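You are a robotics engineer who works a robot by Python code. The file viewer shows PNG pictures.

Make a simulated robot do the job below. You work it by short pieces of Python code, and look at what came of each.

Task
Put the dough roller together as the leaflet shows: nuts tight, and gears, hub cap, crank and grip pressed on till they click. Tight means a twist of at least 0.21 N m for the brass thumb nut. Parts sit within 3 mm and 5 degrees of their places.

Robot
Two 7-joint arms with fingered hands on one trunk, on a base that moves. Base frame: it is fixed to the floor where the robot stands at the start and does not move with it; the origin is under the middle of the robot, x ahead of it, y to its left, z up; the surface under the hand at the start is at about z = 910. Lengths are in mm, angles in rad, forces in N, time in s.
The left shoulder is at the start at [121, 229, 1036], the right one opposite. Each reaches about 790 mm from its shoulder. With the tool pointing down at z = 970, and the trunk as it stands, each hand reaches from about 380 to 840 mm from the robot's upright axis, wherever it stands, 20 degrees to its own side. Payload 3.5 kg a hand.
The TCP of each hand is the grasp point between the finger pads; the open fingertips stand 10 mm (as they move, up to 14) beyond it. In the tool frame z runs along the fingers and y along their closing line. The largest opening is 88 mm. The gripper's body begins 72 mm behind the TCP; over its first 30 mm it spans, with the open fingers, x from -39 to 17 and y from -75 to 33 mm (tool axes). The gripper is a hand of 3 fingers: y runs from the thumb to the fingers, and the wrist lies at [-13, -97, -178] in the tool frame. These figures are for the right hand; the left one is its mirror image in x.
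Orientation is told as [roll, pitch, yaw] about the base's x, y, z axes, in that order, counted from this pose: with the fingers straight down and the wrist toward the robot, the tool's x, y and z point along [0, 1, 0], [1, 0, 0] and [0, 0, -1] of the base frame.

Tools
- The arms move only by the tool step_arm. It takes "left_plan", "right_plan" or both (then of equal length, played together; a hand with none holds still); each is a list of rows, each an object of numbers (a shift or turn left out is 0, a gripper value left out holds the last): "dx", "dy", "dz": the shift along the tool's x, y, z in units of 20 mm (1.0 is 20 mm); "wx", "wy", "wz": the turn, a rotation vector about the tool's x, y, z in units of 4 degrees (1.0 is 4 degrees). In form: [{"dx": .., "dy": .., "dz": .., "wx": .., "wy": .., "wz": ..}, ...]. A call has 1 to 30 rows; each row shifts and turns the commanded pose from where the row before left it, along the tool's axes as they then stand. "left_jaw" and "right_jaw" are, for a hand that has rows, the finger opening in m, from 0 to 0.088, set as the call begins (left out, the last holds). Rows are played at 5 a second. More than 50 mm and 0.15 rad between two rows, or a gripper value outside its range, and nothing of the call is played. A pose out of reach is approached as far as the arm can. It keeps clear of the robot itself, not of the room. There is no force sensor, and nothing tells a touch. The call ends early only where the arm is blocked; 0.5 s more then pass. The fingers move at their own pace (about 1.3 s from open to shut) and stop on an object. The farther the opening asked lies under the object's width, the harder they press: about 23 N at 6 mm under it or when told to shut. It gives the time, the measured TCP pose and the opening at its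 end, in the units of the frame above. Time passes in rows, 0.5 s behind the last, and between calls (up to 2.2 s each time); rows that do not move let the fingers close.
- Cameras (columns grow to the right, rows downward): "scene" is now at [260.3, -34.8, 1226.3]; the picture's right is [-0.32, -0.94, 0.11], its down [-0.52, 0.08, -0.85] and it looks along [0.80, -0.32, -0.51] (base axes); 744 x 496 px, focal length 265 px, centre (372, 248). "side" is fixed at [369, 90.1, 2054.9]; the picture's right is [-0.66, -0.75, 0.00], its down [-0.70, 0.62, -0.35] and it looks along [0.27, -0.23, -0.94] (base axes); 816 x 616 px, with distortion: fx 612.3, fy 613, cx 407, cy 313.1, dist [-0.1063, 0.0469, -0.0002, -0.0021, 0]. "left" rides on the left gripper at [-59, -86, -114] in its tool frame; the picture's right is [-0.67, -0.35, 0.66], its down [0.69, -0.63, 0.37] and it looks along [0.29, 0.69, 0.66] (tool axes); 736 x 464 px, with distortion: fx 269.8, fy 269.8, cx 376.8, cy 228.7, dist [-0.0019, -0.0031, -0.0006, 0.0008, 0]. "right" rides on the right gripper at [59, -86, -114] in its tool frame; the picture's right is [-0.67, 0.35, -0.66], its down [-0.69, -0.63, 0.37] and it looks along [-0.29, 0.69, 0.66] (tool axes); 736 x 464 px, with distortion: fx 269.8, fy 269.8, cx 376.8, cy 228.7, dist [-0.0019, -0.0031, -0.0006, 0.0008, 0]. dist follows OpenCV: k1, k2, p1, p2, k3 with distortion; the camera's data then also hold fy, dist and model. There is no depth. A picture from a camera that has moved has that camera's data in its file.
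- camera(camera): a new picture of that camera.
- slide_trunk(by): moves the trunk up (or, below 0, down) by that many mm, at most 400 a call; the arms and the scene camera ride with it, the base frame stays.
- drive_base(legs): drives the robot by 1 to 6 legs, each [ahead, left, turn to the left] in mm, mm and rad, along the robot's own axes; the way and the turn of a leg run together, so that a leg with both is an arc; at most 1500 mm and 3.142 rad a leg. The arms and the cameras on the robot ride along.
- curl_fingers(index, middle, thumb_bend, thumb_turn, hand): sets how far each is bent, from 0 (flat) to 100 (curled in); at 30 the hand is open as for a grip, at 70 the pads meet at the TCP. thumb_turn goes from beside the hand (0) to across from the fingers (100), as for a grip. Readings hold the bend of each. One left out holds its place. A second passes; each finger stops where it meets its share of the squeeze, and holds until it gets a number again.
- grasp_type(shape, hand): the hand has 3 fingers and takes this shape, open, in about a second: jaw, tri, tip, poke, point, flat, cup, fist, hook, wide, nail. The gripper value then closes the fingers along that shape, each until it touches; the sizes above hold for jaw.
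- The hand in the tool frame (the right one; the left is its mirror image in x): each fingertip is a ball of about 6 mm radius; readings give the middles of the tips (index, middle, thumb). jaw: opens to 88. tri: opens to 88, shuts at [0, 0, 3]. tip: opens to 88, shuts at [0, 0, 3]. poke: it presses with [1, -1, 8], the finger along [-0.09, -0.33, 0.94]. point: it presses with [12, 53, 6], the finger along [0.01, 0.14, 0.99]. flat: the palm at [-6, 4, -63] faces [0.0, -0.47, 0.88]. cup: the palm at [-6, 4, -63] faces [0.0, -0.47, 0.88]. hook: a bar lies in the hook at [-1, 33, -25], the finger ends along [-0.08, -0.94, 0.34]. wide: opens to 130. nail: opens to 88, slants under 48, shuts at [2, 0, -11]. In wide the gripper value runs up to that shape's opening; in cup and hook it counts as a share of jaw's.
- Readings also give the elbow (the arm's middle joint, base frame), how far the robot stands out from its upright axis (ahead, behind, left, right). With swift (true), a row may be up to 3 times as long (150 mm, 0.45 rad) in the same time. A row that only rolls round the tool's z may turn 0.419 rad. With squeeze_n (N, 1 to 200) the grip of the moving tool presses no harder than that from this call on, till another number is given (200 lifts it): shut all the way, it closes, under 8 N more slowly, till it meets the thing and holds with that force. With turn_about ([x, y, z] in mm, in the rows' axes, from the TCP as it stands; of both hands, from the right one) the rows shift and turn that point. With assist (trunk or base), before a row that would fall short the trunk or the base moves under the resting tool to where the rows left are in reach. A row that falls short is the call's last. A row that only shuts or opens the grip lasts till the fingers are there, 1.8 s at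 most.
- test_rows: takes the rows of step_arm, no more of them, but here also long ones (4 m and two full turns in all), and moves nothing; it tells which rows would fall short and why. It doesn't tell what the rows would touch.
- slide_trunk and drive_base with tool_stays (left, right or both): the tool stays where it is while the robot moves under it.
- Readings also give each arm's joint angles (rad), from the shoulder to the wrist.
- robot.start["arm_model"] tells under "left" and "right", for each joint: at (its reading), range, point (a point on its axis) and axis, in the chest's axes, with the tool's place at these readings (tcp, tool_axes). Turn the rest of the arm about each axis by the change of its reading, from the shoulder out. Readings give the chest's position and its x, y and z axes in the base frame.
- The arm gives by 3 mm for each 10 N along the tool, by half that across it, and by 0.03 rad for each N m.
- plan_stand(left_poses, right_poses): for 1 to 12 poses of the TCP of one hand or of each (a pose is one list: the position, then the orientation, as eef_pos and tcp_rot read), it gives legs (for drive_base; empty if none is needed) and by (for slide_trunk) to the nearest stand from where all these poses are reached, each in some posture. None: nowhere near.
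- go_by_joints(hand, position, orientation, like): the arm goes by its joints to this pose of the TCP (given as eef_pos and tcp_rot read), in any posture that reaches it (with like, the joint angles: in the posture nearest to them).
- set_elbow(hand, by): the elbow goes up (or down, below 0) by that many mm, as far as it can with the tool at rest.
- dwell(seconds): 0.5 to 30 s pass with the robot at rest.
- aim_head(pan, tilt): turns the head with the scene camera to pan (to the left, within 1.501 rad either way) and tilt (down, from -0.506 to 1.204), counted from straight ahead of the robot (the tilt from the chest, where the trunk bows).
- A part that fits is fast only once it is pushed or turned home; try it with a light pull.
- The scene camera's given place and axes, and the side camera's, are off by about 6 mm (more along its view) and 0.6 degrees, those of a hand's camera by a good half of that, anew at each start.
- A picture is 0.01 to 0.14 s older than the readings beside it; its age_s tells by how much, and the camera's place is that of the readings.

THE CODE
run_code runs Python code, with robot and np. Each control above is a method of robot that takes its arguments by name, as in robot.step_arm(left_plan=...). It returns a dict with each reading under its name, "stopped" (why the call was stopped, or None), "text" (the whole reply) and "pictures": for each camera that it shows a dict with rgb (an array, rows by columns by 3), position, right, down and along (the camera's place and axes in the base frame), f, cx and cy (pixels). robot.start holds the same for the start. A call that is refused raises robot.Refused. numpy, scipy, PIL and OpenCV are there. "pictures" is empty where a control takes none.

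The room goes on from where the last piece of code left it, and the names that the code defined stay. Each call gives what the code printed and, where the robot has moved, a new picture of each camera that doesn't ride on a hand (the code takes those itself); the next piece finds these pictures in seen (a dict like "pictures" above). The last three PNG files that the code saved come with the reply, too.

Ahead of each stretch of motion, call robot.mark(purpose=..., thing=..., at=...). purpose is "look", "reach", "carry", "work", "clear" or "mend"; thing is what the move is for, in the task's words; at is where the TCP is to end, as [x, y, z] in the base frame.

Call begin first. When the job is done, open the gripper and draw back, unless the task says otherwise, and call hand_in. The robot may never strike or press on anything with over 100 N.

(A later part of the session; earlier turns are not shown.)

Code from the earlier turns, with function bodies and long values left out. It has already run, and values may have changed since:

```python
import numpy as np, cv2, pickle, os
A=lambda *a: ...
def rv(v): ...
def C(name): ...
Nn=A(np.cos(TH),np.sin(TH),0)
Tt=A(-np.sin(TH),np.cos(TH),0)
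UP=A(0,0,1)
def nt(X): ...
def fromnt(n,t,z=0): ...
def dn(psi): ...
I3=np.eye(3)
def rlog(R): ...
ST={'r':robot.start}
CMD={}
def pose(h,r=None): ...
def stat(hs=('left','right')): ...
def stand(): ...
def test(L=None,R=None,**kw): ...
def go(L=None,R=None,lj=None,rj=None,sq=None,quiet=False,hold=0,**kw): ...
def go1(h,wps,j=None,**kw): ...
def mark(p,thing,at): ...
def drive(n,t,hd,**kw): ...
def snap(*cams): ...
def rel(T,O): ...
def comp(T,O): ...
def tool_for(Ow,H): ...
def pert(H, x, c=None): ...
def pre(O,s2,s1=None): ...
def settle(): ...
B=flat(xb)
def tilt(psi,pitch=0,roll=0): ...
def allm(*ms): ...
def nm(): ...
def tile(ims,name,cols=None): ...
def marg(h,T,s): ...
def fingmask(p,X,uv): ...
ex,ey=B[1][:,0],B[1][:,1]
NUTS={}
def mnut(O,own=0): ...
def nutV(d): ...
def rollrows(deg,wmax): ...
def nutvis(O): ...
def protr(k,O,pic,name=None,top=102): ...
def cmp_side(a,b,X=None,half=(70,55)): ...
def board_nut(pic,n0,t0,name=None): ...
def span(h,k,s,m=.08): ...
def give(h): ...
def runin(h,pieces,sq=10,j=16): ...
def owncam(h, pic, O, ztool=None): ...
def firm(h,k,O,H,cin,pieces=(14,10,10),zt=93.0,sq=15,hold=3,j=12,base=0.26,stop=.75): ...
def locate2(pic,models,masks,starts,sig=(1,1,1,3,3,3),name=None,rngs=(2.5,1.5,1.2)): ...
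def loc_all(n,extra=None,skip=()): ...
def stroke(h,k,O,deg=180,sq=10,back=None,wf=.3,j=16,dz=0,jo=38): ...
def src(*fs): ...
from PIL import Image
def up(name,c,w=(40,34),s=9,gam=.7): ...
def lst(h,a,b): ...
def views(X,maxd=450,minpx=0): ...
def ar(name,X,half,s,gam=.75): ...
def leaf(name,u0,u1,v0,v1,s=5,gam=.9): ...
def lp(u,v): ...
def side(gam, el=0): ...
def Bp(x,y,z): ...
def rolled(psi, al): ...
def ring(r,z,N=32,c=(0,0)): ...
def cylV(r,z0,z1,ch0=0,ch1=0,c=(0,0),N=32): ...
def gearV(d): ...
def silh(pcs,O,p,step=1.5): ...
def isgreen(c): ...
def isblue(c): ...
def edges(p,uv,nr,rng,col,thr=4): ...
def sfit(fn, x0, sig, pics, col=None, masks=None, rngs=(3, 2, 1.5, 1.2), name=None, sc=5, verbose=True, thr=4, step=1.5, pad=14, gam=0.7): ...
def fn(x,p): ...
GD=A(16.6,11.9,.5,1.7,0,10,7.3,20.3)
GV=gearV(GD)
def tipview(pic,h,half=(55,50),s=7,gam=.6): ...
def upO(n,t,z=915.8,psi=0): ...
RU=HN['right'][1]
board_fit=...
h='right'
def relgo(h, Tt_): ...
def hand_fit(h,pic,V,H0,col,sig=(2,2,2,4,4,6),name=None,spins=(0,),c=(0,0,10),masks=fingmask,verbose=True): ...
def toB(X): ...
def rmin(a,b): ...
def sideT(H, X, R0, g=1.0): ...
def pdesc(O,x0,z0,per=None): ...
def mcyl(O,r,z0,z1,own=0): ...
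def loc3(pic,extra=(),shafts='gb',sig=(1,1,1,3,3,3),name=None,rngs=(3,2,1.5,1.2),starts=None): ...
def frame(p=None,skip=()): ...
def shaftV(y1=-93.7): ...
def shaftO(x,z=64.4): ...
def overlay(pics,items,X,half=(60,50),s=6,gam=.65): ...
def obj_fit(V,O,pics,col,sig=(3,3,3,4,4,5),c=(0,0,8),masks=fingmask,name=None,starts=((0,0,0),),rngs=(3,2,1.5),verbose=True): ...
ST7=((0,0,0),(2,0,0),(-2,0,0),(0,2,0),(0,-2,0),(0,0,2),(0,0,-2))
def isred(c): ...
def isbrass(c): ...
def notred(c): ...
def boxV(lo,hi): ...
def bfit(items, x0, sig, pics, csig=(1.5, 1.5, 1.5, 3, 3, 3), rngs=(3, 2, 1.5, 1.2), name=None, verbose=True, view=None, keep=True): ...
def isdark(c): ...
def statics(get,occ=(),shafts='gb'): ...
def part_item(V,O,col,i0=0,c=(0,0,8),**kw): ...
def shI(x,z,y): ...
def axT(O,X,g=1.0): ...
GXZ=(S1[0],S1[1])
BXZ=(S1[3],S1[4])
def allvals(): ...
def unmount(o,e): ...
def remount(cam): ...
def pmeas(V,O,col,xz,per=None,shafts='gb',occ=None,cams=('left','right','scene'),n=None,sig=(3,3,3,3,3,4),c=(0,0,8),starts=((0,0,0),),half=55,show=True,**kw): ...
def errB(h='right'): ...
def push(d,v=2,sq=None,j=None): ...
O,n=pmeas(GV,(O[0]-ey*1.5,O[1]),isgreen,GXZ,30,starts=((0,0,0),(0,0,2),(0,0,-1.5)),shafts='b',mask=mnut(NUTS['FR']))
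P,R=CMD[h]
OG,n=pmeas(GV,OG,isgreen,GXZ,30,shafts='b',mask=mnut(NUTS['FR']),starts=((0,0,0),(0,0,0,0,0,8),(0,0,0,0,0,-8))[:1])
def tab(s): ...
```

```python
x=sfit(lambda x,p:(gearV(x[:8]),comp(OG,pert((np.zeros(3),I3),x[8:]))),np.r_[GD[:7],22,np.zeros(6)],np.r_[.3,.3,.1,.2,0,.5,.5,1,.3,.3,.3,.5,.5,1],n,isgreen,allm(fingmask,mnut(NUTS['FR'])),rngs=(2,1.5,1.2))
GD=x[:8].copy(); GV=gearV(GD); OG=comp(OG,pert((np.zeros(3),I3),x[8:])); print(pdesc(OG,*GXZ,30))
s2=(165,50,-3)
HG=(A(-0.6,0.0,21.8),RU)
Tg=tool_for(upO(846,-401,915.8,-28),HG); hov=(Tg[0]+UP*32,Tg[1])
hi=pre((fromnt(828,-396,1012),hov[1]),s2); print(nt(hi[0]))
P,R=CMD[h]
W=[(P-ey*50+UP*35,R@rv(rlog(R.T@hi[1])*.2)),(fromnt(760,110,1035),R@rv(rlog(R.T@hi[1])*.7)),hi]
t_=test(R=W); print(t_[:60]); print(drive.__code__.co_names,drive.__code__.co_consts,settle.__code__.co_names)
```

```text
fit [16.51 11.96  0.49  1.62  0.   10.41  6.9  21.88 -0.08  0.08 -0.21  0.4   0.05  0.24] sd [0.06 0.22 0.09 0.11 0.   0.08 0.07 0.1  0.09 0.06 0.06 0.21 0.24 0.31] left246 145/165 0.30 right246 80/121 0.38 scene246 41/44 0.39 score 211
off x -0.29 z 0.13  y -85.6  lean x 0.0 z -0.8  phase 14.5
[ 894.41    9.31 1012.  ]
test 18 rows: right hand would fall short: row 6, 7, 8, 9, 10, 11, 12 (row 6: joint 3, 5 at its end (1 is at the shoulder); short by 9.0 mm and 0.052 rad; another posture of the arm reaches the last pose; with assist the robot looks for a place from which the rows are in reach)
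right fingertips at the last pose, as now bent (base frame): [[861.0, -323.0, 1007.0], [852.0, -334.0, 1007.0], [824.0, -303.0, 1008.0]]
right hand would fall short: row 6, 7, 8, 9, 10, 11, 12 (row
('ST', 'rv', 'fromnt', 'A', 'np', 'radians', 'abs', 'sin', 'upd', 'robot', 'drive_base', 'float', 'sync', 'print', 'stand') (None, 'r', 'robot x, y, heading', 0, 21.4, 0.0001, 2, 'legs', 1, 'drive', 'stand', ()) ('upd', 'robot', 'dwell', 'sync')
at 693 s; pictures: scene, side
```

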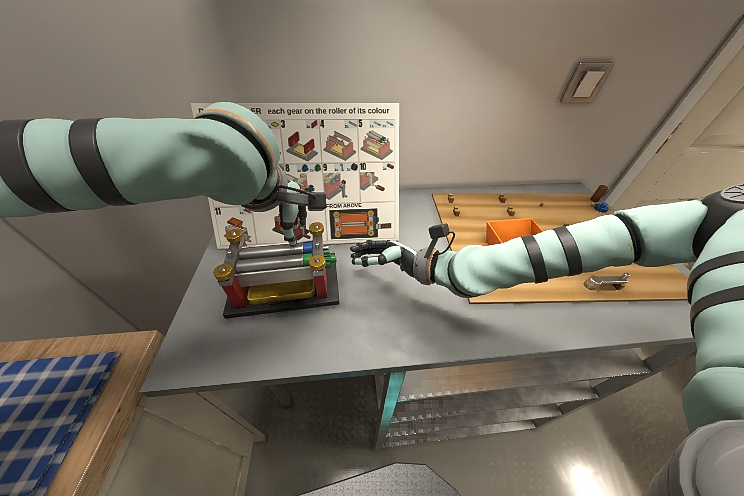

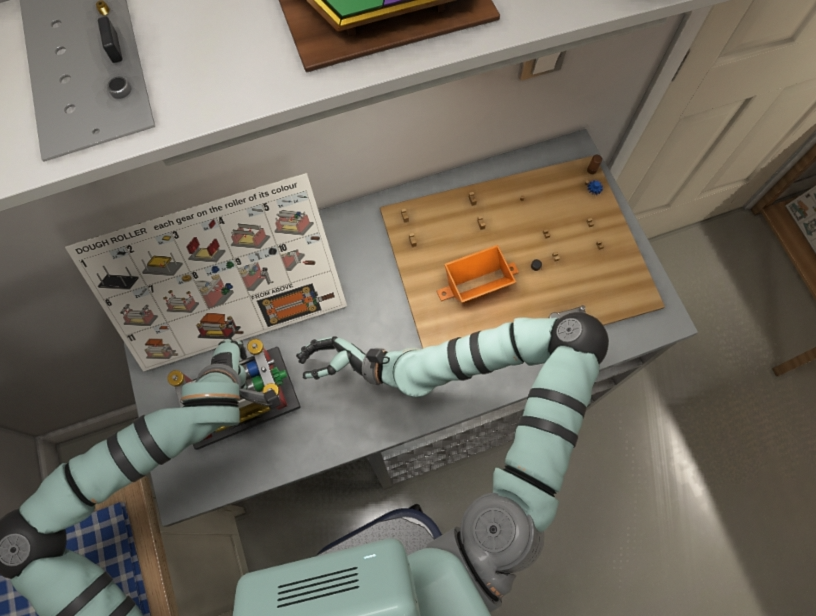

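```python
def okW(**kw):
    t_=test(**kw); return 'every row is in reach' in t_[:80],t_
import io,contextlib
def qtest(**kw):
    with contextlib.redirect_stdout(io.StringIO()): r_=okW(**kw)
    return r_
def lerpR(R0,R1,f): return R0@rv(rlog(R0.T@R1)*f)
opts={}
for psi_e in(-28,-10):
  hi=pre((fromnt(828,-396,1012),dn(psi_e)),s2)
  for nme,(m1,f1,psi_m) in dict(a=((760,150,1035),.45,20),b=((740,150,1030),.55,30),c=((790,130,1030),.4,10),d=((700,130,1030),.6,25)).items():
    W=[(P-ey*45+UP*15+Nn*10,lerpR(R,dn(psi_m),.08)),(fromnt(*m1),lerpR(R,dn(psi_m),f1)),hi]
    ok,t_=qtest(R=W,blend=50); print(psi_e,nme,ok,t_[:130].split('\n')[0]); opts[psi_e,nme]=W
```

```text
-28 a True every row is in reach
-28 b True every row is in reach
-28 c True every row is in reach
-28 d True every row is in reach
-10 a True every row is in reach
-10 b True every row is in reach
-10 c True every row is in reach
-10 d True every row is in reach
at 693 s; pictures: scene, side
```

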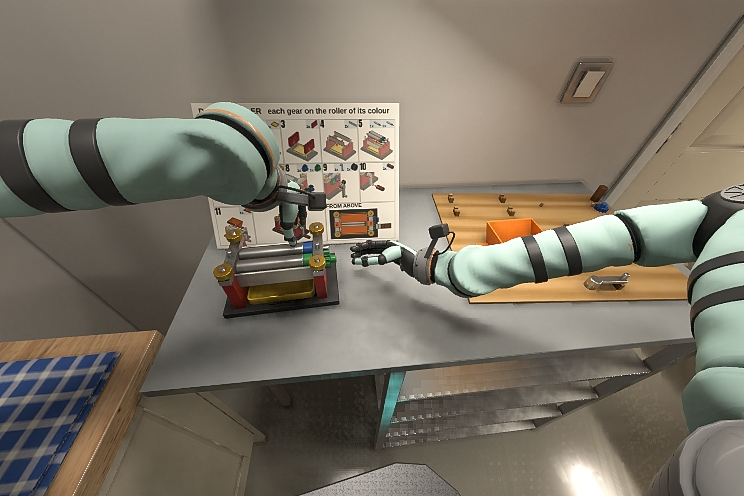

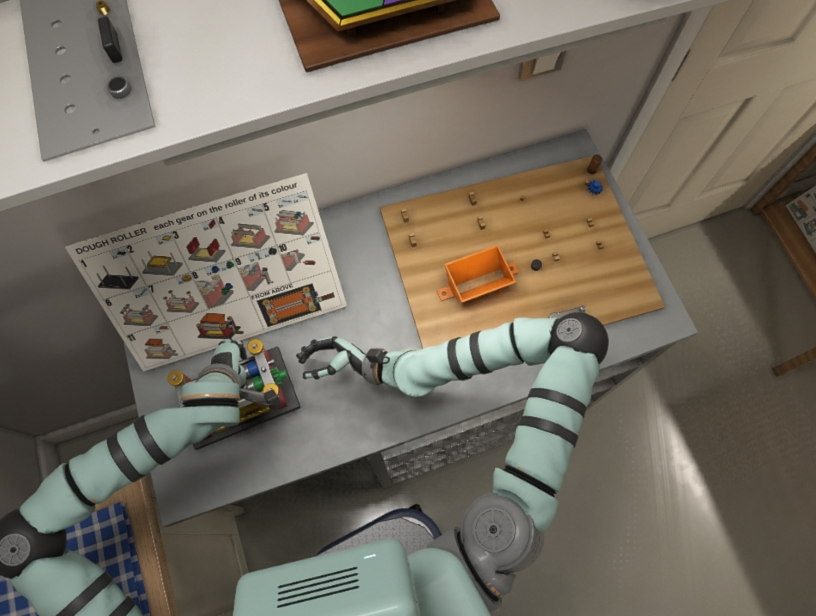

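```python
print([(ps,float(marg('right',tool_for(upO(846,-401,915.8,ps),HG),s2))) for ps in range(-90,61,15)])
GRV=[cylV(10.7,0,44,0,1.5)]
its=[(GV,upO(846,-401)),(GRV,upO(890.5,-416.8)),([cylV(3,0,10)],upO(861,-390))]
overlay(['right120','right29','right45','left27','right188','right190'],its,fromnt(865,-405,930),(60,55),4.5)
```

```text
[(-90, -42.0), (-75, -12.0), (-60, 0.53), (-45, 0.72), (-30, 0.79), (-15, 0.76), (0, 0.64), (15, 0.28), (30, -35.0), (45, -64.0), (60, -91.0)]
at 693 s; pictures: v177.png
```

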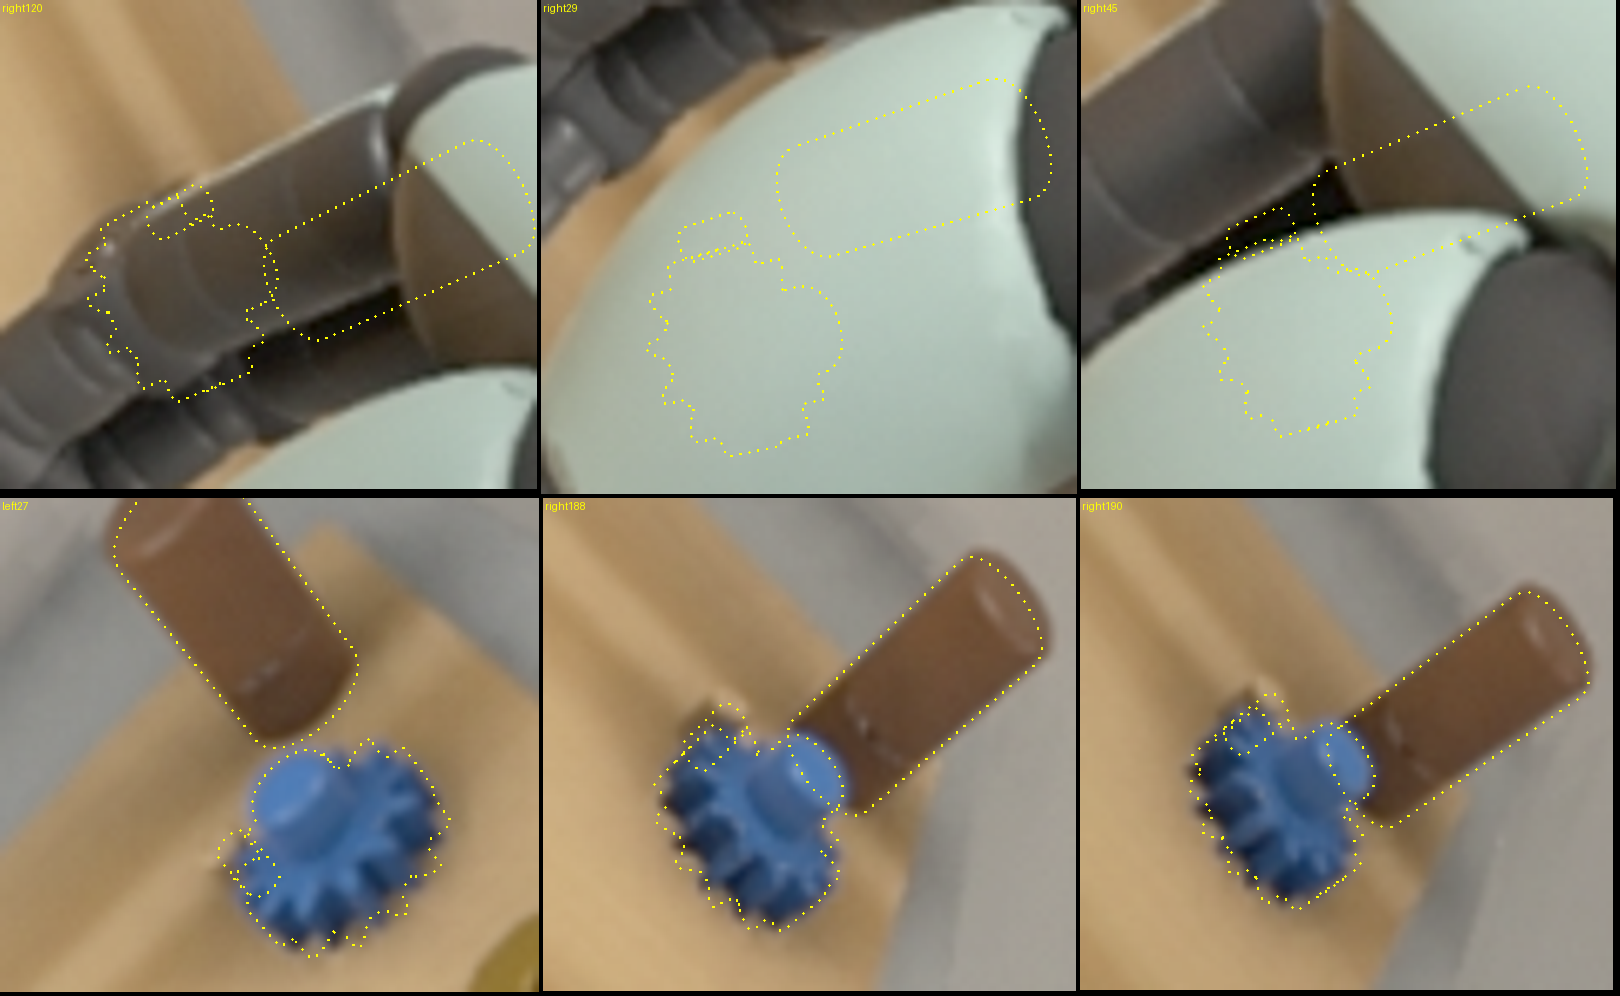

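```python
s2=(170,45,-5); PSB=-61
Tg=tool_for(upO(846.5,-401,915.8,PSB),HG); hov=(Tg[0]+UP*34,Tg[1]); print(marg('right',Tg,s2),marg('right',hov,s2))
hi=pre((fromnt(826,-392,1012),dn(-52)),s2); print(nt(hi[0]))
W=[(P-ey*45+UP*15+Nn*10,lerpR(R,dn(20),.08)),(fromnt(760,150,1035),lerpR(R,dn(20),.45)),hi]
ok,t_=qtest(R=W,blend=50); print(t_[:200])
if ok:
    mark('reach','blue gear',Tg[0])
    go(R=W,blend=50)
    drive(*s2,tool_stays='left'); settle(); stat()
    ok,t_=qtest(R=[hov]); print(t_[:200])
    if ok:
        go1(h,[hov],28,v=18)
        n=snap('right')
        xb=board_fit(n[0],GV,846.5,-401,5,isblue,name=nm(),zs=1)
```

```text
0.47 0.5
[ 895.92   42.38 1012.  ]
every row is in reach
right fingertips at the last pose, as now bent (base frame): [[870.0, -300.0, 1007.0], [858.0, -307.0, 1007.0], [843.0, -267.0, 1008.0]]
r t697 nt [ 899.    46.2 1011. ] psi -38.5 z [-0. -0. -1.] err [ 3.1  3.8 -1. ] rot [-0.04  0.04  0.36] w 30.4 q [ 1.9  0.9 -2.   1.   1.8 -1.3  1.7] el [ 543.    2. 1248.]
stand [172.75  44.29  -5.41]
l t704 nt [ 662.9  396.6 1057. ] psi -5.5 z [ 0. -0. -1.] err [0. 0. 0.] rot [0. 0. 0.] w 39.2 q [ 1.5  2.  -1.3  2.1  1.8 -1.1  0.9] el [ 308.  554. 1256.]
r t704 nt [ 826.3 -390.7 1011.2] psi -51.9 z [ 0. -0. -1.] err [0. 0. 0.] rot [0. 0. 0.] w 30.4 q [ 1.9  0.9 -2.   1.   1.8 -1.3  1.7] el [ 475. -349. 1246.]
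every row is in reach
right fingertips at the last pose, as now bent (base frame): [[651.0, -704.0, 967.0], [637.0, -706.0, 967.0], [639.0, -664.0, 969.0]]
r t706 nt [ 846.1 -404.6  970.3] psi -61.2 z [-0.01  0.   -1.  ] err [-1.  -3.9 -1.3] rot [ 0.24  0.39 -0.16] w 28.3 q [ 1.8  0.8 -1.9  0.6  1.9 -1.3  1.7] el [ 502. -311. 1197.]
['right247']
fit [ 845.11 -401.04  914.27  -12.11] sd [0.07 0.3  0.5  0.26] right247 95/121 0.32 score 77
at 706 s; pictures: scene, side, v178.png
```

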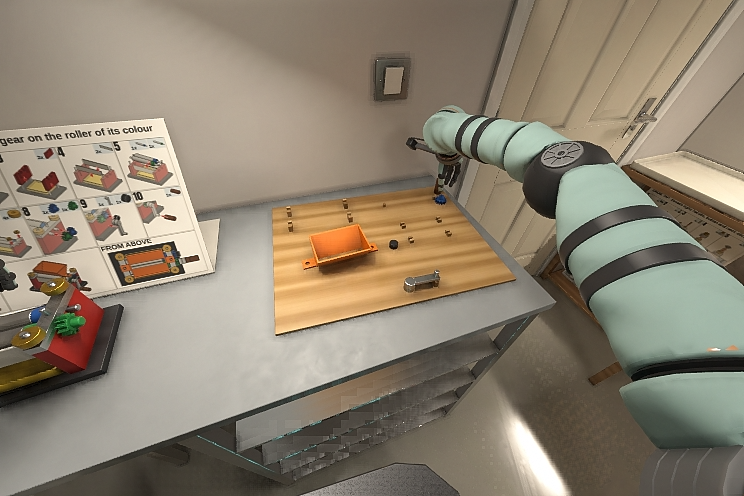

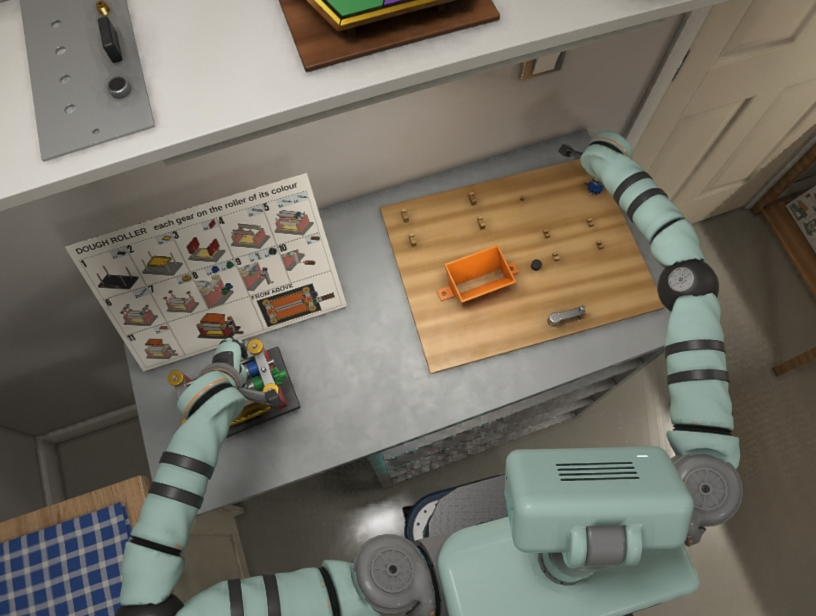

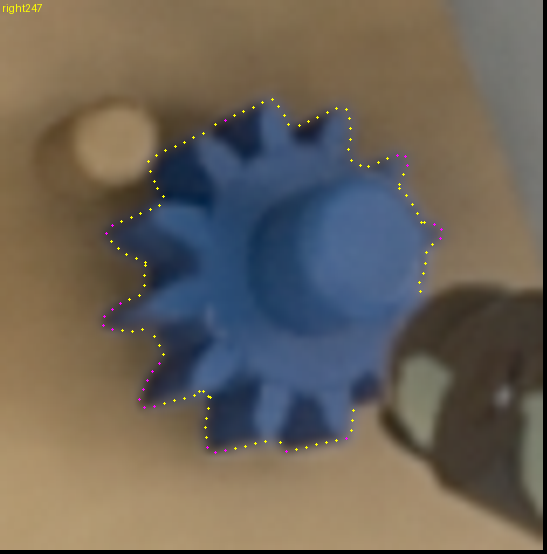

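```python
xb=sfit(lambda x,p:(GV,upO(*x)),[xb[0],xb[1]+.3,914.8,xb[3]],[4,4,.01,5],[n[0]],isblue,fingmask,rngs=(1.5,1.2))
HG=(A(-0.6,-0.5,21.7),RU); Tn=tool_for(upO(xb[0],xb[1],914.8,PSB),HG); Tg=relgo(h,Tn)
go1(h,[(Tg[0]+UP*16,Tg[1]),Tg],v=8)
go1(h,[CMD[h]],4,sq=9,hold=4); print(ST['r'][h+'_fingertips'])
n=snap('right'); Hb=hand_fit(h,n[0],GV,rel(Tn,upO(xb[0],xb[1],914.8,xb[3])),isblue,name=nm())
```

```text
fit [ 845.17 -400.73  914.8   -12.09] sd [0.05 0.07 0.01 0.26] right247 96/122 0.32 score 78
r t708 nt [ 847.4 -400.3  938.2] psi -61.2 z [-0.01  0.   -1.  ] err [ 0.5 -3.3  0.4] rot [ 0.24  0.39 -0.16] w 28.3 q [ 1.7  0.7 -1.9  0.6  1.9 -1.3  1.7] el [ 507. -310. 1175.]
r t710 nt [ 847.3 -399.9  938.6] psi -61.1 z [-0.01  0.   -1.  ] err [ 0.4 -2.9  0.8] rot [ 0.24  0.39 -0.11] w 16.3 q [ 1.7  0.7 -1.9  0.6  1.9 -1.3  1.7] el [ 507. -310. 1175.]
[[6.2, 9.7, 2.4], [-8.3, 15.8, 3.8], [0.8, -15.3, 2.4]]
['right248']
fit [-1.97  0.91 -2.14 -2.16  0.73 -7.03] sd [0.17 0.72 0.95 1.8  0.84 0.6 ] right248 43/78 0.30 score 35
  in hand [-1.8 -2.3 23.8] axis lean (x,y) deg [-2.  1.]
at 710 s; pictures: scene, side, v179.png
```

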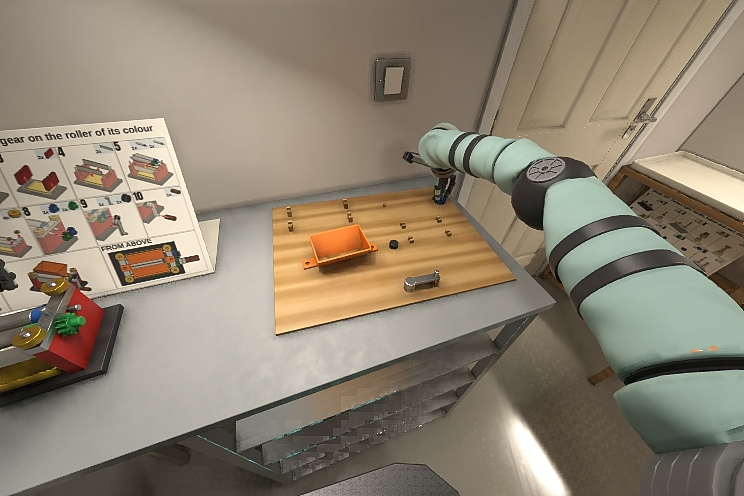

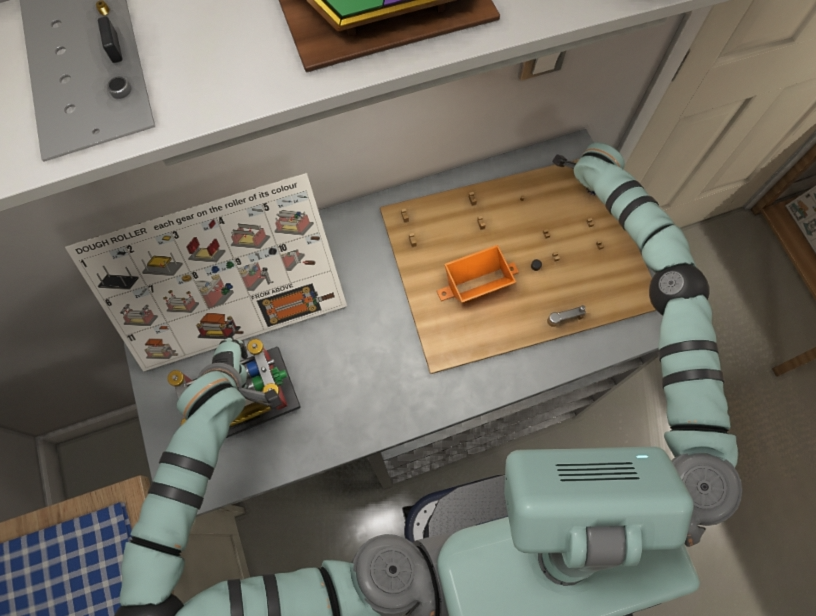

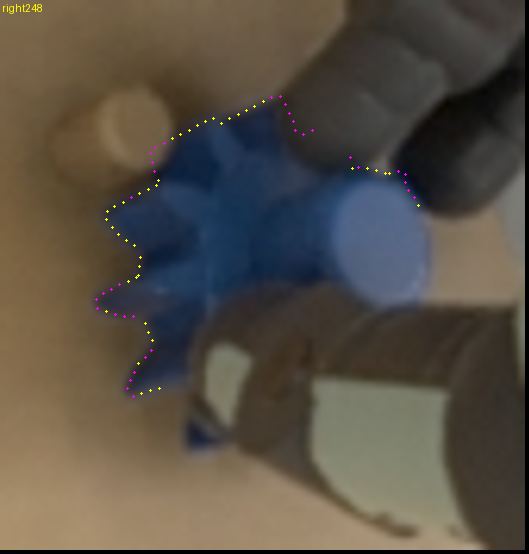

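```python
P,R=CMD[h]; go1(h,[(P-UP*5,R)],v=2.5); print(ST['r'][h+'_fingertips'])
n=snap('right'); Hb=hand_fit(h,n[0],GV,(Hb[0]-A(0,0,1.5),Hb[1]),isblue,name=nm())
```

```text
r t711 nt [ 847.4 -399.6  937.6] psi -61.2 z [ 0.  0. -1.] err [ 0.5 -2.6  4.8] rot [ 0.    0.   -0.16] w 16.5 q [ 1.7  0.7 -1.9  0.6  1.9 -1.3  1.7] el [ 507. -310. 1175.]
[[6.2, 9.7, 2.4], [-7.4, 16.3, 3.6], [1.6, -14.8, 1.5]]
['right249']
fit [ 0.58 -1.06 -1.79  0.45  0.53  0.43] sd [0.29 0.74 1.11 2.19 1.   0.62] right249 43/75 0.35 score 33
  in hand [-2.3 -1.3 24.1] axis lean (x,y) deg [-2.1  0.3]
at 711 s; pictures: scene, side, v180.png
```

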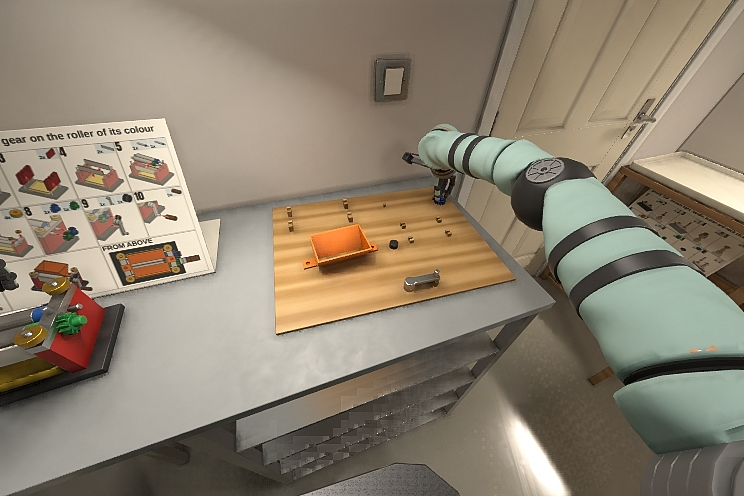

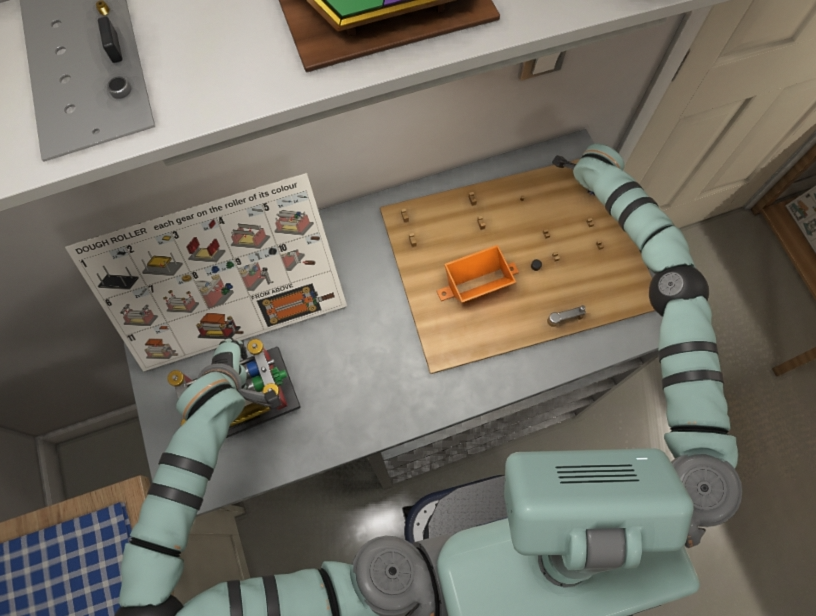

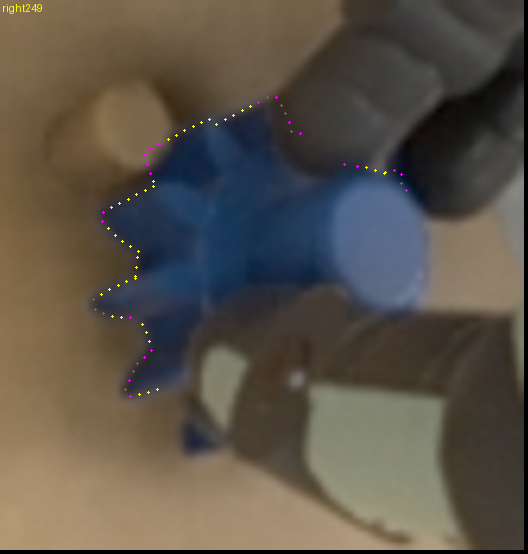

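```python
mark('carry','blue gear',Bp(BXZ[0],-108,BXZ[1]))
P,R=CMD[h]; go1(h,[(P+UP*38,R)],v=9); print(ST['r'][h+'_fingertips'])
n=snap('right'); Hb=hand_fit(h,n[0],GV,(Hb[0]-A(0,0,1),Hb[1]),isblue,name=nm(),sig=(2,2,2,5,5,6))
```

```text
r t713 nt [ 847.4 -399.1  970.5] psi -61.1 z [-0.  0. -1.] err [ 0.5 -2.1 -0.3] rot [ 0.07  0.23 -0.11] w 15.2 q [ 1.7  0.8 -1.9  0.6  1.9 -1.3  1.7] el [ 501. -314. 1197.]
[[6.2, 9.7, 2.4], [-7.4, 16.3, 3.6], [1.6, -14.8, 1.5]]
['right250']
fit [-0.35 -0.8  -1.41  3.51 -1.25  0.3 ] sd [0.29 0.69 1.06 1.62 0.76 0.6 ] right250 41/73 0.24 score 36
  in hand [-2.6 -1.2 24.5] axis lean (x,y) deg [ 1.4 -1.1]
at 713 s; pictures: scene, side, v181.png
```

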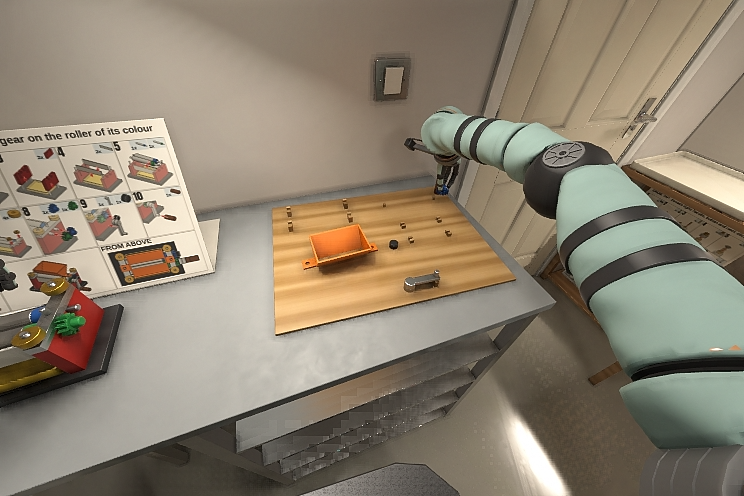

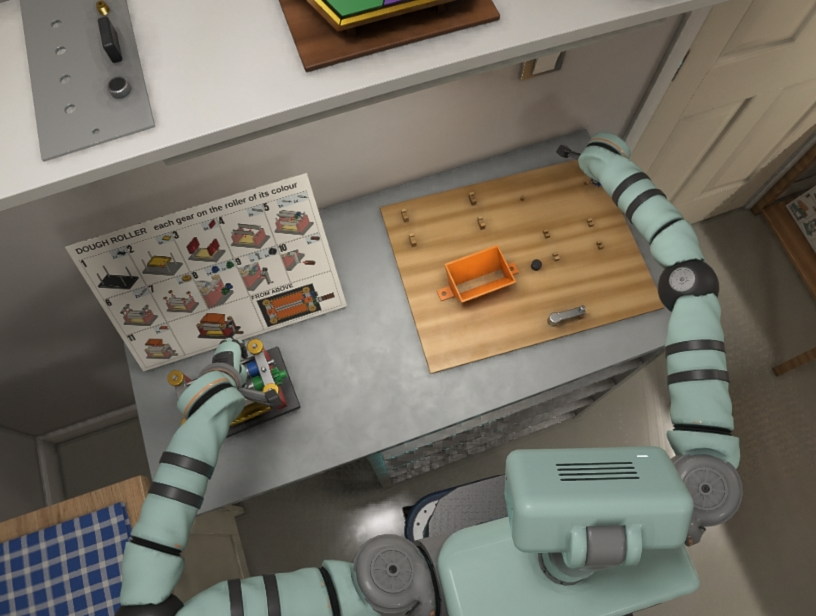

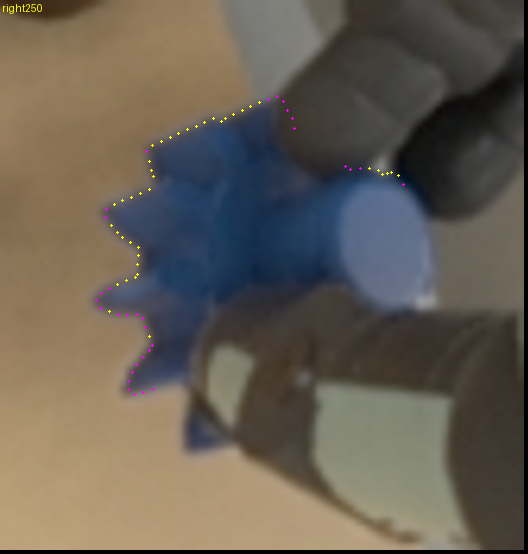

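```python
s2=tuple(stand()); Hb=(A(-2.2,-1.2,23.3),rv(rlog(rmin(Hb[1][:,2],A(0,0,-1)))*.6)@Hb[1])
def phase(O): u=B[1].T@O[1][:,0]; return np.degrees(np.arctan2(u[2],u[0]))
for g in(35,45,55,65,75,85):
    T=sideT(Hb,Bp(BXZ[0],-112,BXZ[1]),side(g)); print(g,round(phase(comp(T,Hb))%30,1),marg('right',T,s2))
```

```text
35 7.6 0.35
45 27.6 0.32
55 17.6 0.46
65 7.6 0.5
75 27.6 0.47
85 17.6 0.42
at 713 s; pictures: none, as the robot has not moved
```

```python
T1=sideT(Hb,Bp(BXZ[0],-113,BXZ[1]),side(72)); P,R=CMD[h]
def findpath(cands,**kw):
    for i,W in enumerate(cands):
        ok,t_=qtest(R=W,**kw); print(i,t_[:140].split('\n')[0])
        if ok: return W
cands=[[(P+UP*30-Nn*8+Tt*15,R),(fromnt(*m),lerpR(R,T1[1],f)),(T1[0]-ey*50+UP*8,T1[1]),T1] for m,f in(((760,-100,1025),.45),((760,-100,1025),.3),((760,-100,1025),.6),((800,-50,1030),.5))]
W=findpath(cands,blend=60)
if W:
    go(R=W,blend=60,v=34); print(ST['r'][h+'_fingertips'])
    ON=[dict(fn=lambda x:(GV,OG),col=isgreen,occ=mcyl(OG,17,0,11))]
    n=snap('left','right'); Hb=hand_fit(h,n[1],GV,Hb,isblue,sig=(2,2,2,5,5,6))
    tile([Image.fromarray(C(q)['rgb']) for q in n[:2]],nm(),2)
    O=comp(pose(h),Hb)
    for q in n: print(loc3(q,[mcyl(O,17,0,22),mcyl(OG,17,0,22)],shafts='').round(1))
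    O,n=pmeas(GV,O,isblue,BXZ,30,shafts='b',n=n,starts=ST7)
```

```text
0 every row is in reach
r t719 nt [686.9 310.  987.2] psi 0.7 z [-0.06  1.   -0.01] err [ 0.7 -0.1 -0.5] rot [-0.21 -0.2  -0.09] w 3.9 q [ 1.7  0.1 -1.5  1.   2.2 -0.5  2.4] el [ 516. -115. 1136.]
[[7.1, 7.5, 4.1], [-6.6, 7.2, 3.9], [0.2, -8.9, 2.4]]
['left251', 'right251']
fit [0. 0. 0. 0. 0. 0.] sd [2. 2. 2. 5. 5. 6.] right251 0/91 0.00 score 0
  in hand [-2.2 -1.2 23.3] axis lean (x,y) deg [ 0.5 -0.4]
[ 0.2  0.   0.4 -4.3  5.2 -2.9]
[-1.6 -0.9 -1.7  1.2  4.3 -3.5]
fit [0. 0. 0. 0. 0. 0.] 
 sd [3. 3. 3. 3. 3. 4.] score 450
   left251 [-0.2 -0.4  0.2 -3.6  3.3 -1.1] 27/38 17/88 40/76 45/48 3/68 19/22 42/118 155/168 0/104
   right251 [-0.7 -1.4 -1.2 -0.4  5.4 -1.2] 1/1 45/95 36/55 32/55 22/34 22/34 29/42 70/112 0/96
off x 0.78 z -0.61  y -113.1  lean x -0.1 z 0.2  phase 0.8  in hand [-2.2 -1.2 23.3] [ 0.5 -0.4]
at 719 s; pictures: scene, side, v182.png, v183.png
```

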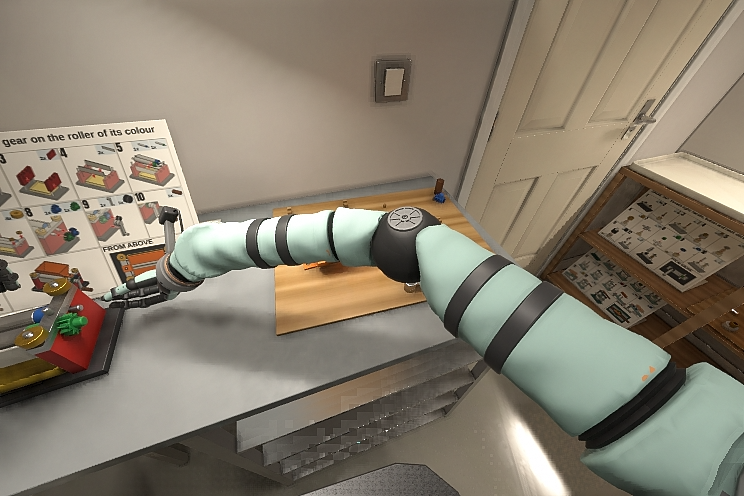

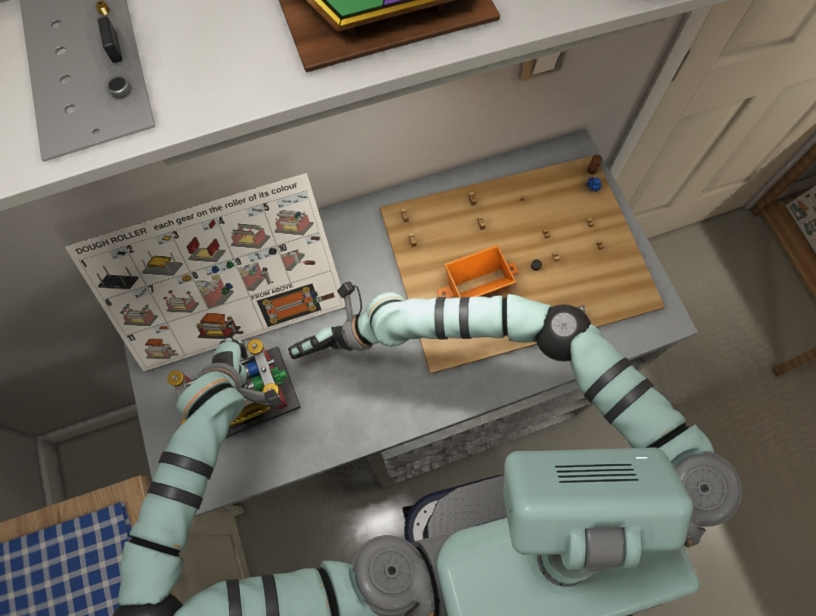

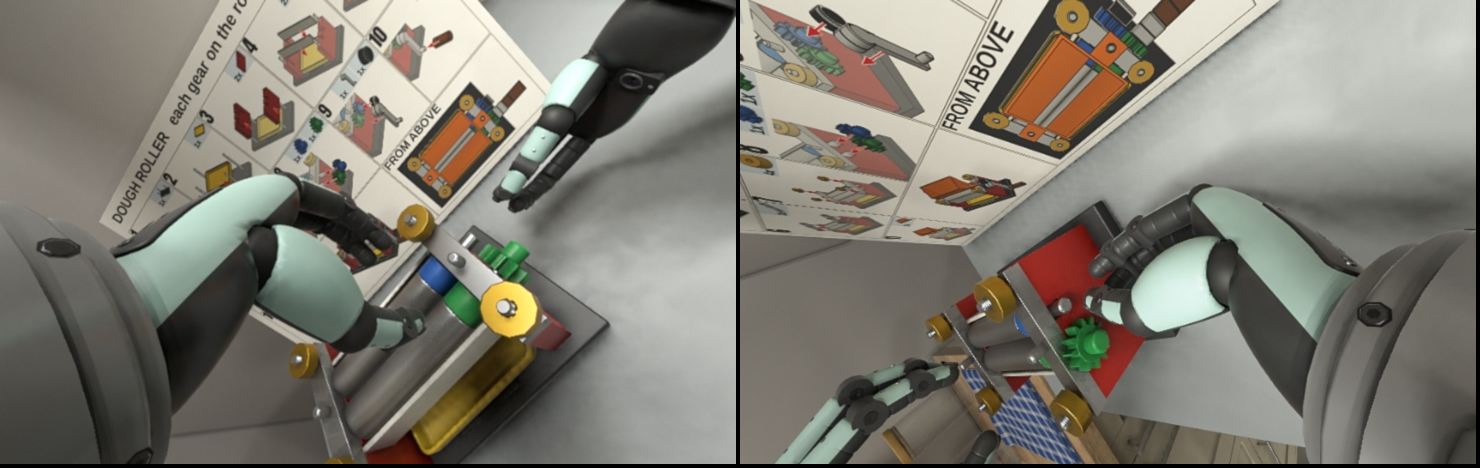

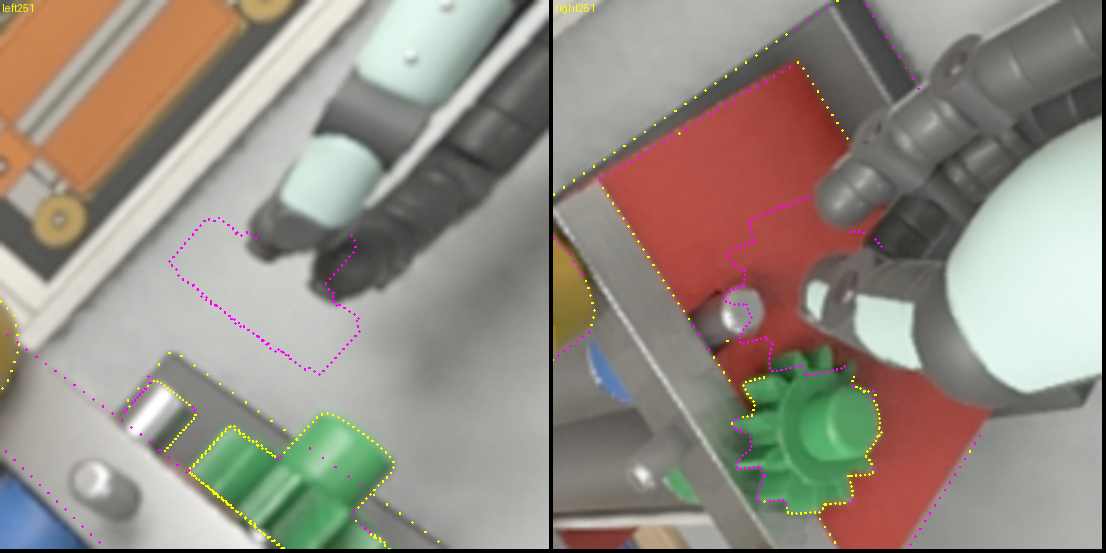

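```python
n=snap('side','scene')
overlay([n[0],'side189',n[1],'scene189'],[(GV,upO(845.2,-400.7,915.8,-12))],fromnt(860,-403,925),(60,60),6.5,gam=.8)
overlay([n[0],'side189',n[1],'scene189'],[],fromnt(860,-403,925),(60,60),6.5,gam=.8)
```

```text
['side252', 'scene252']
at 719 s; pictures: v184.png, v185.png
```

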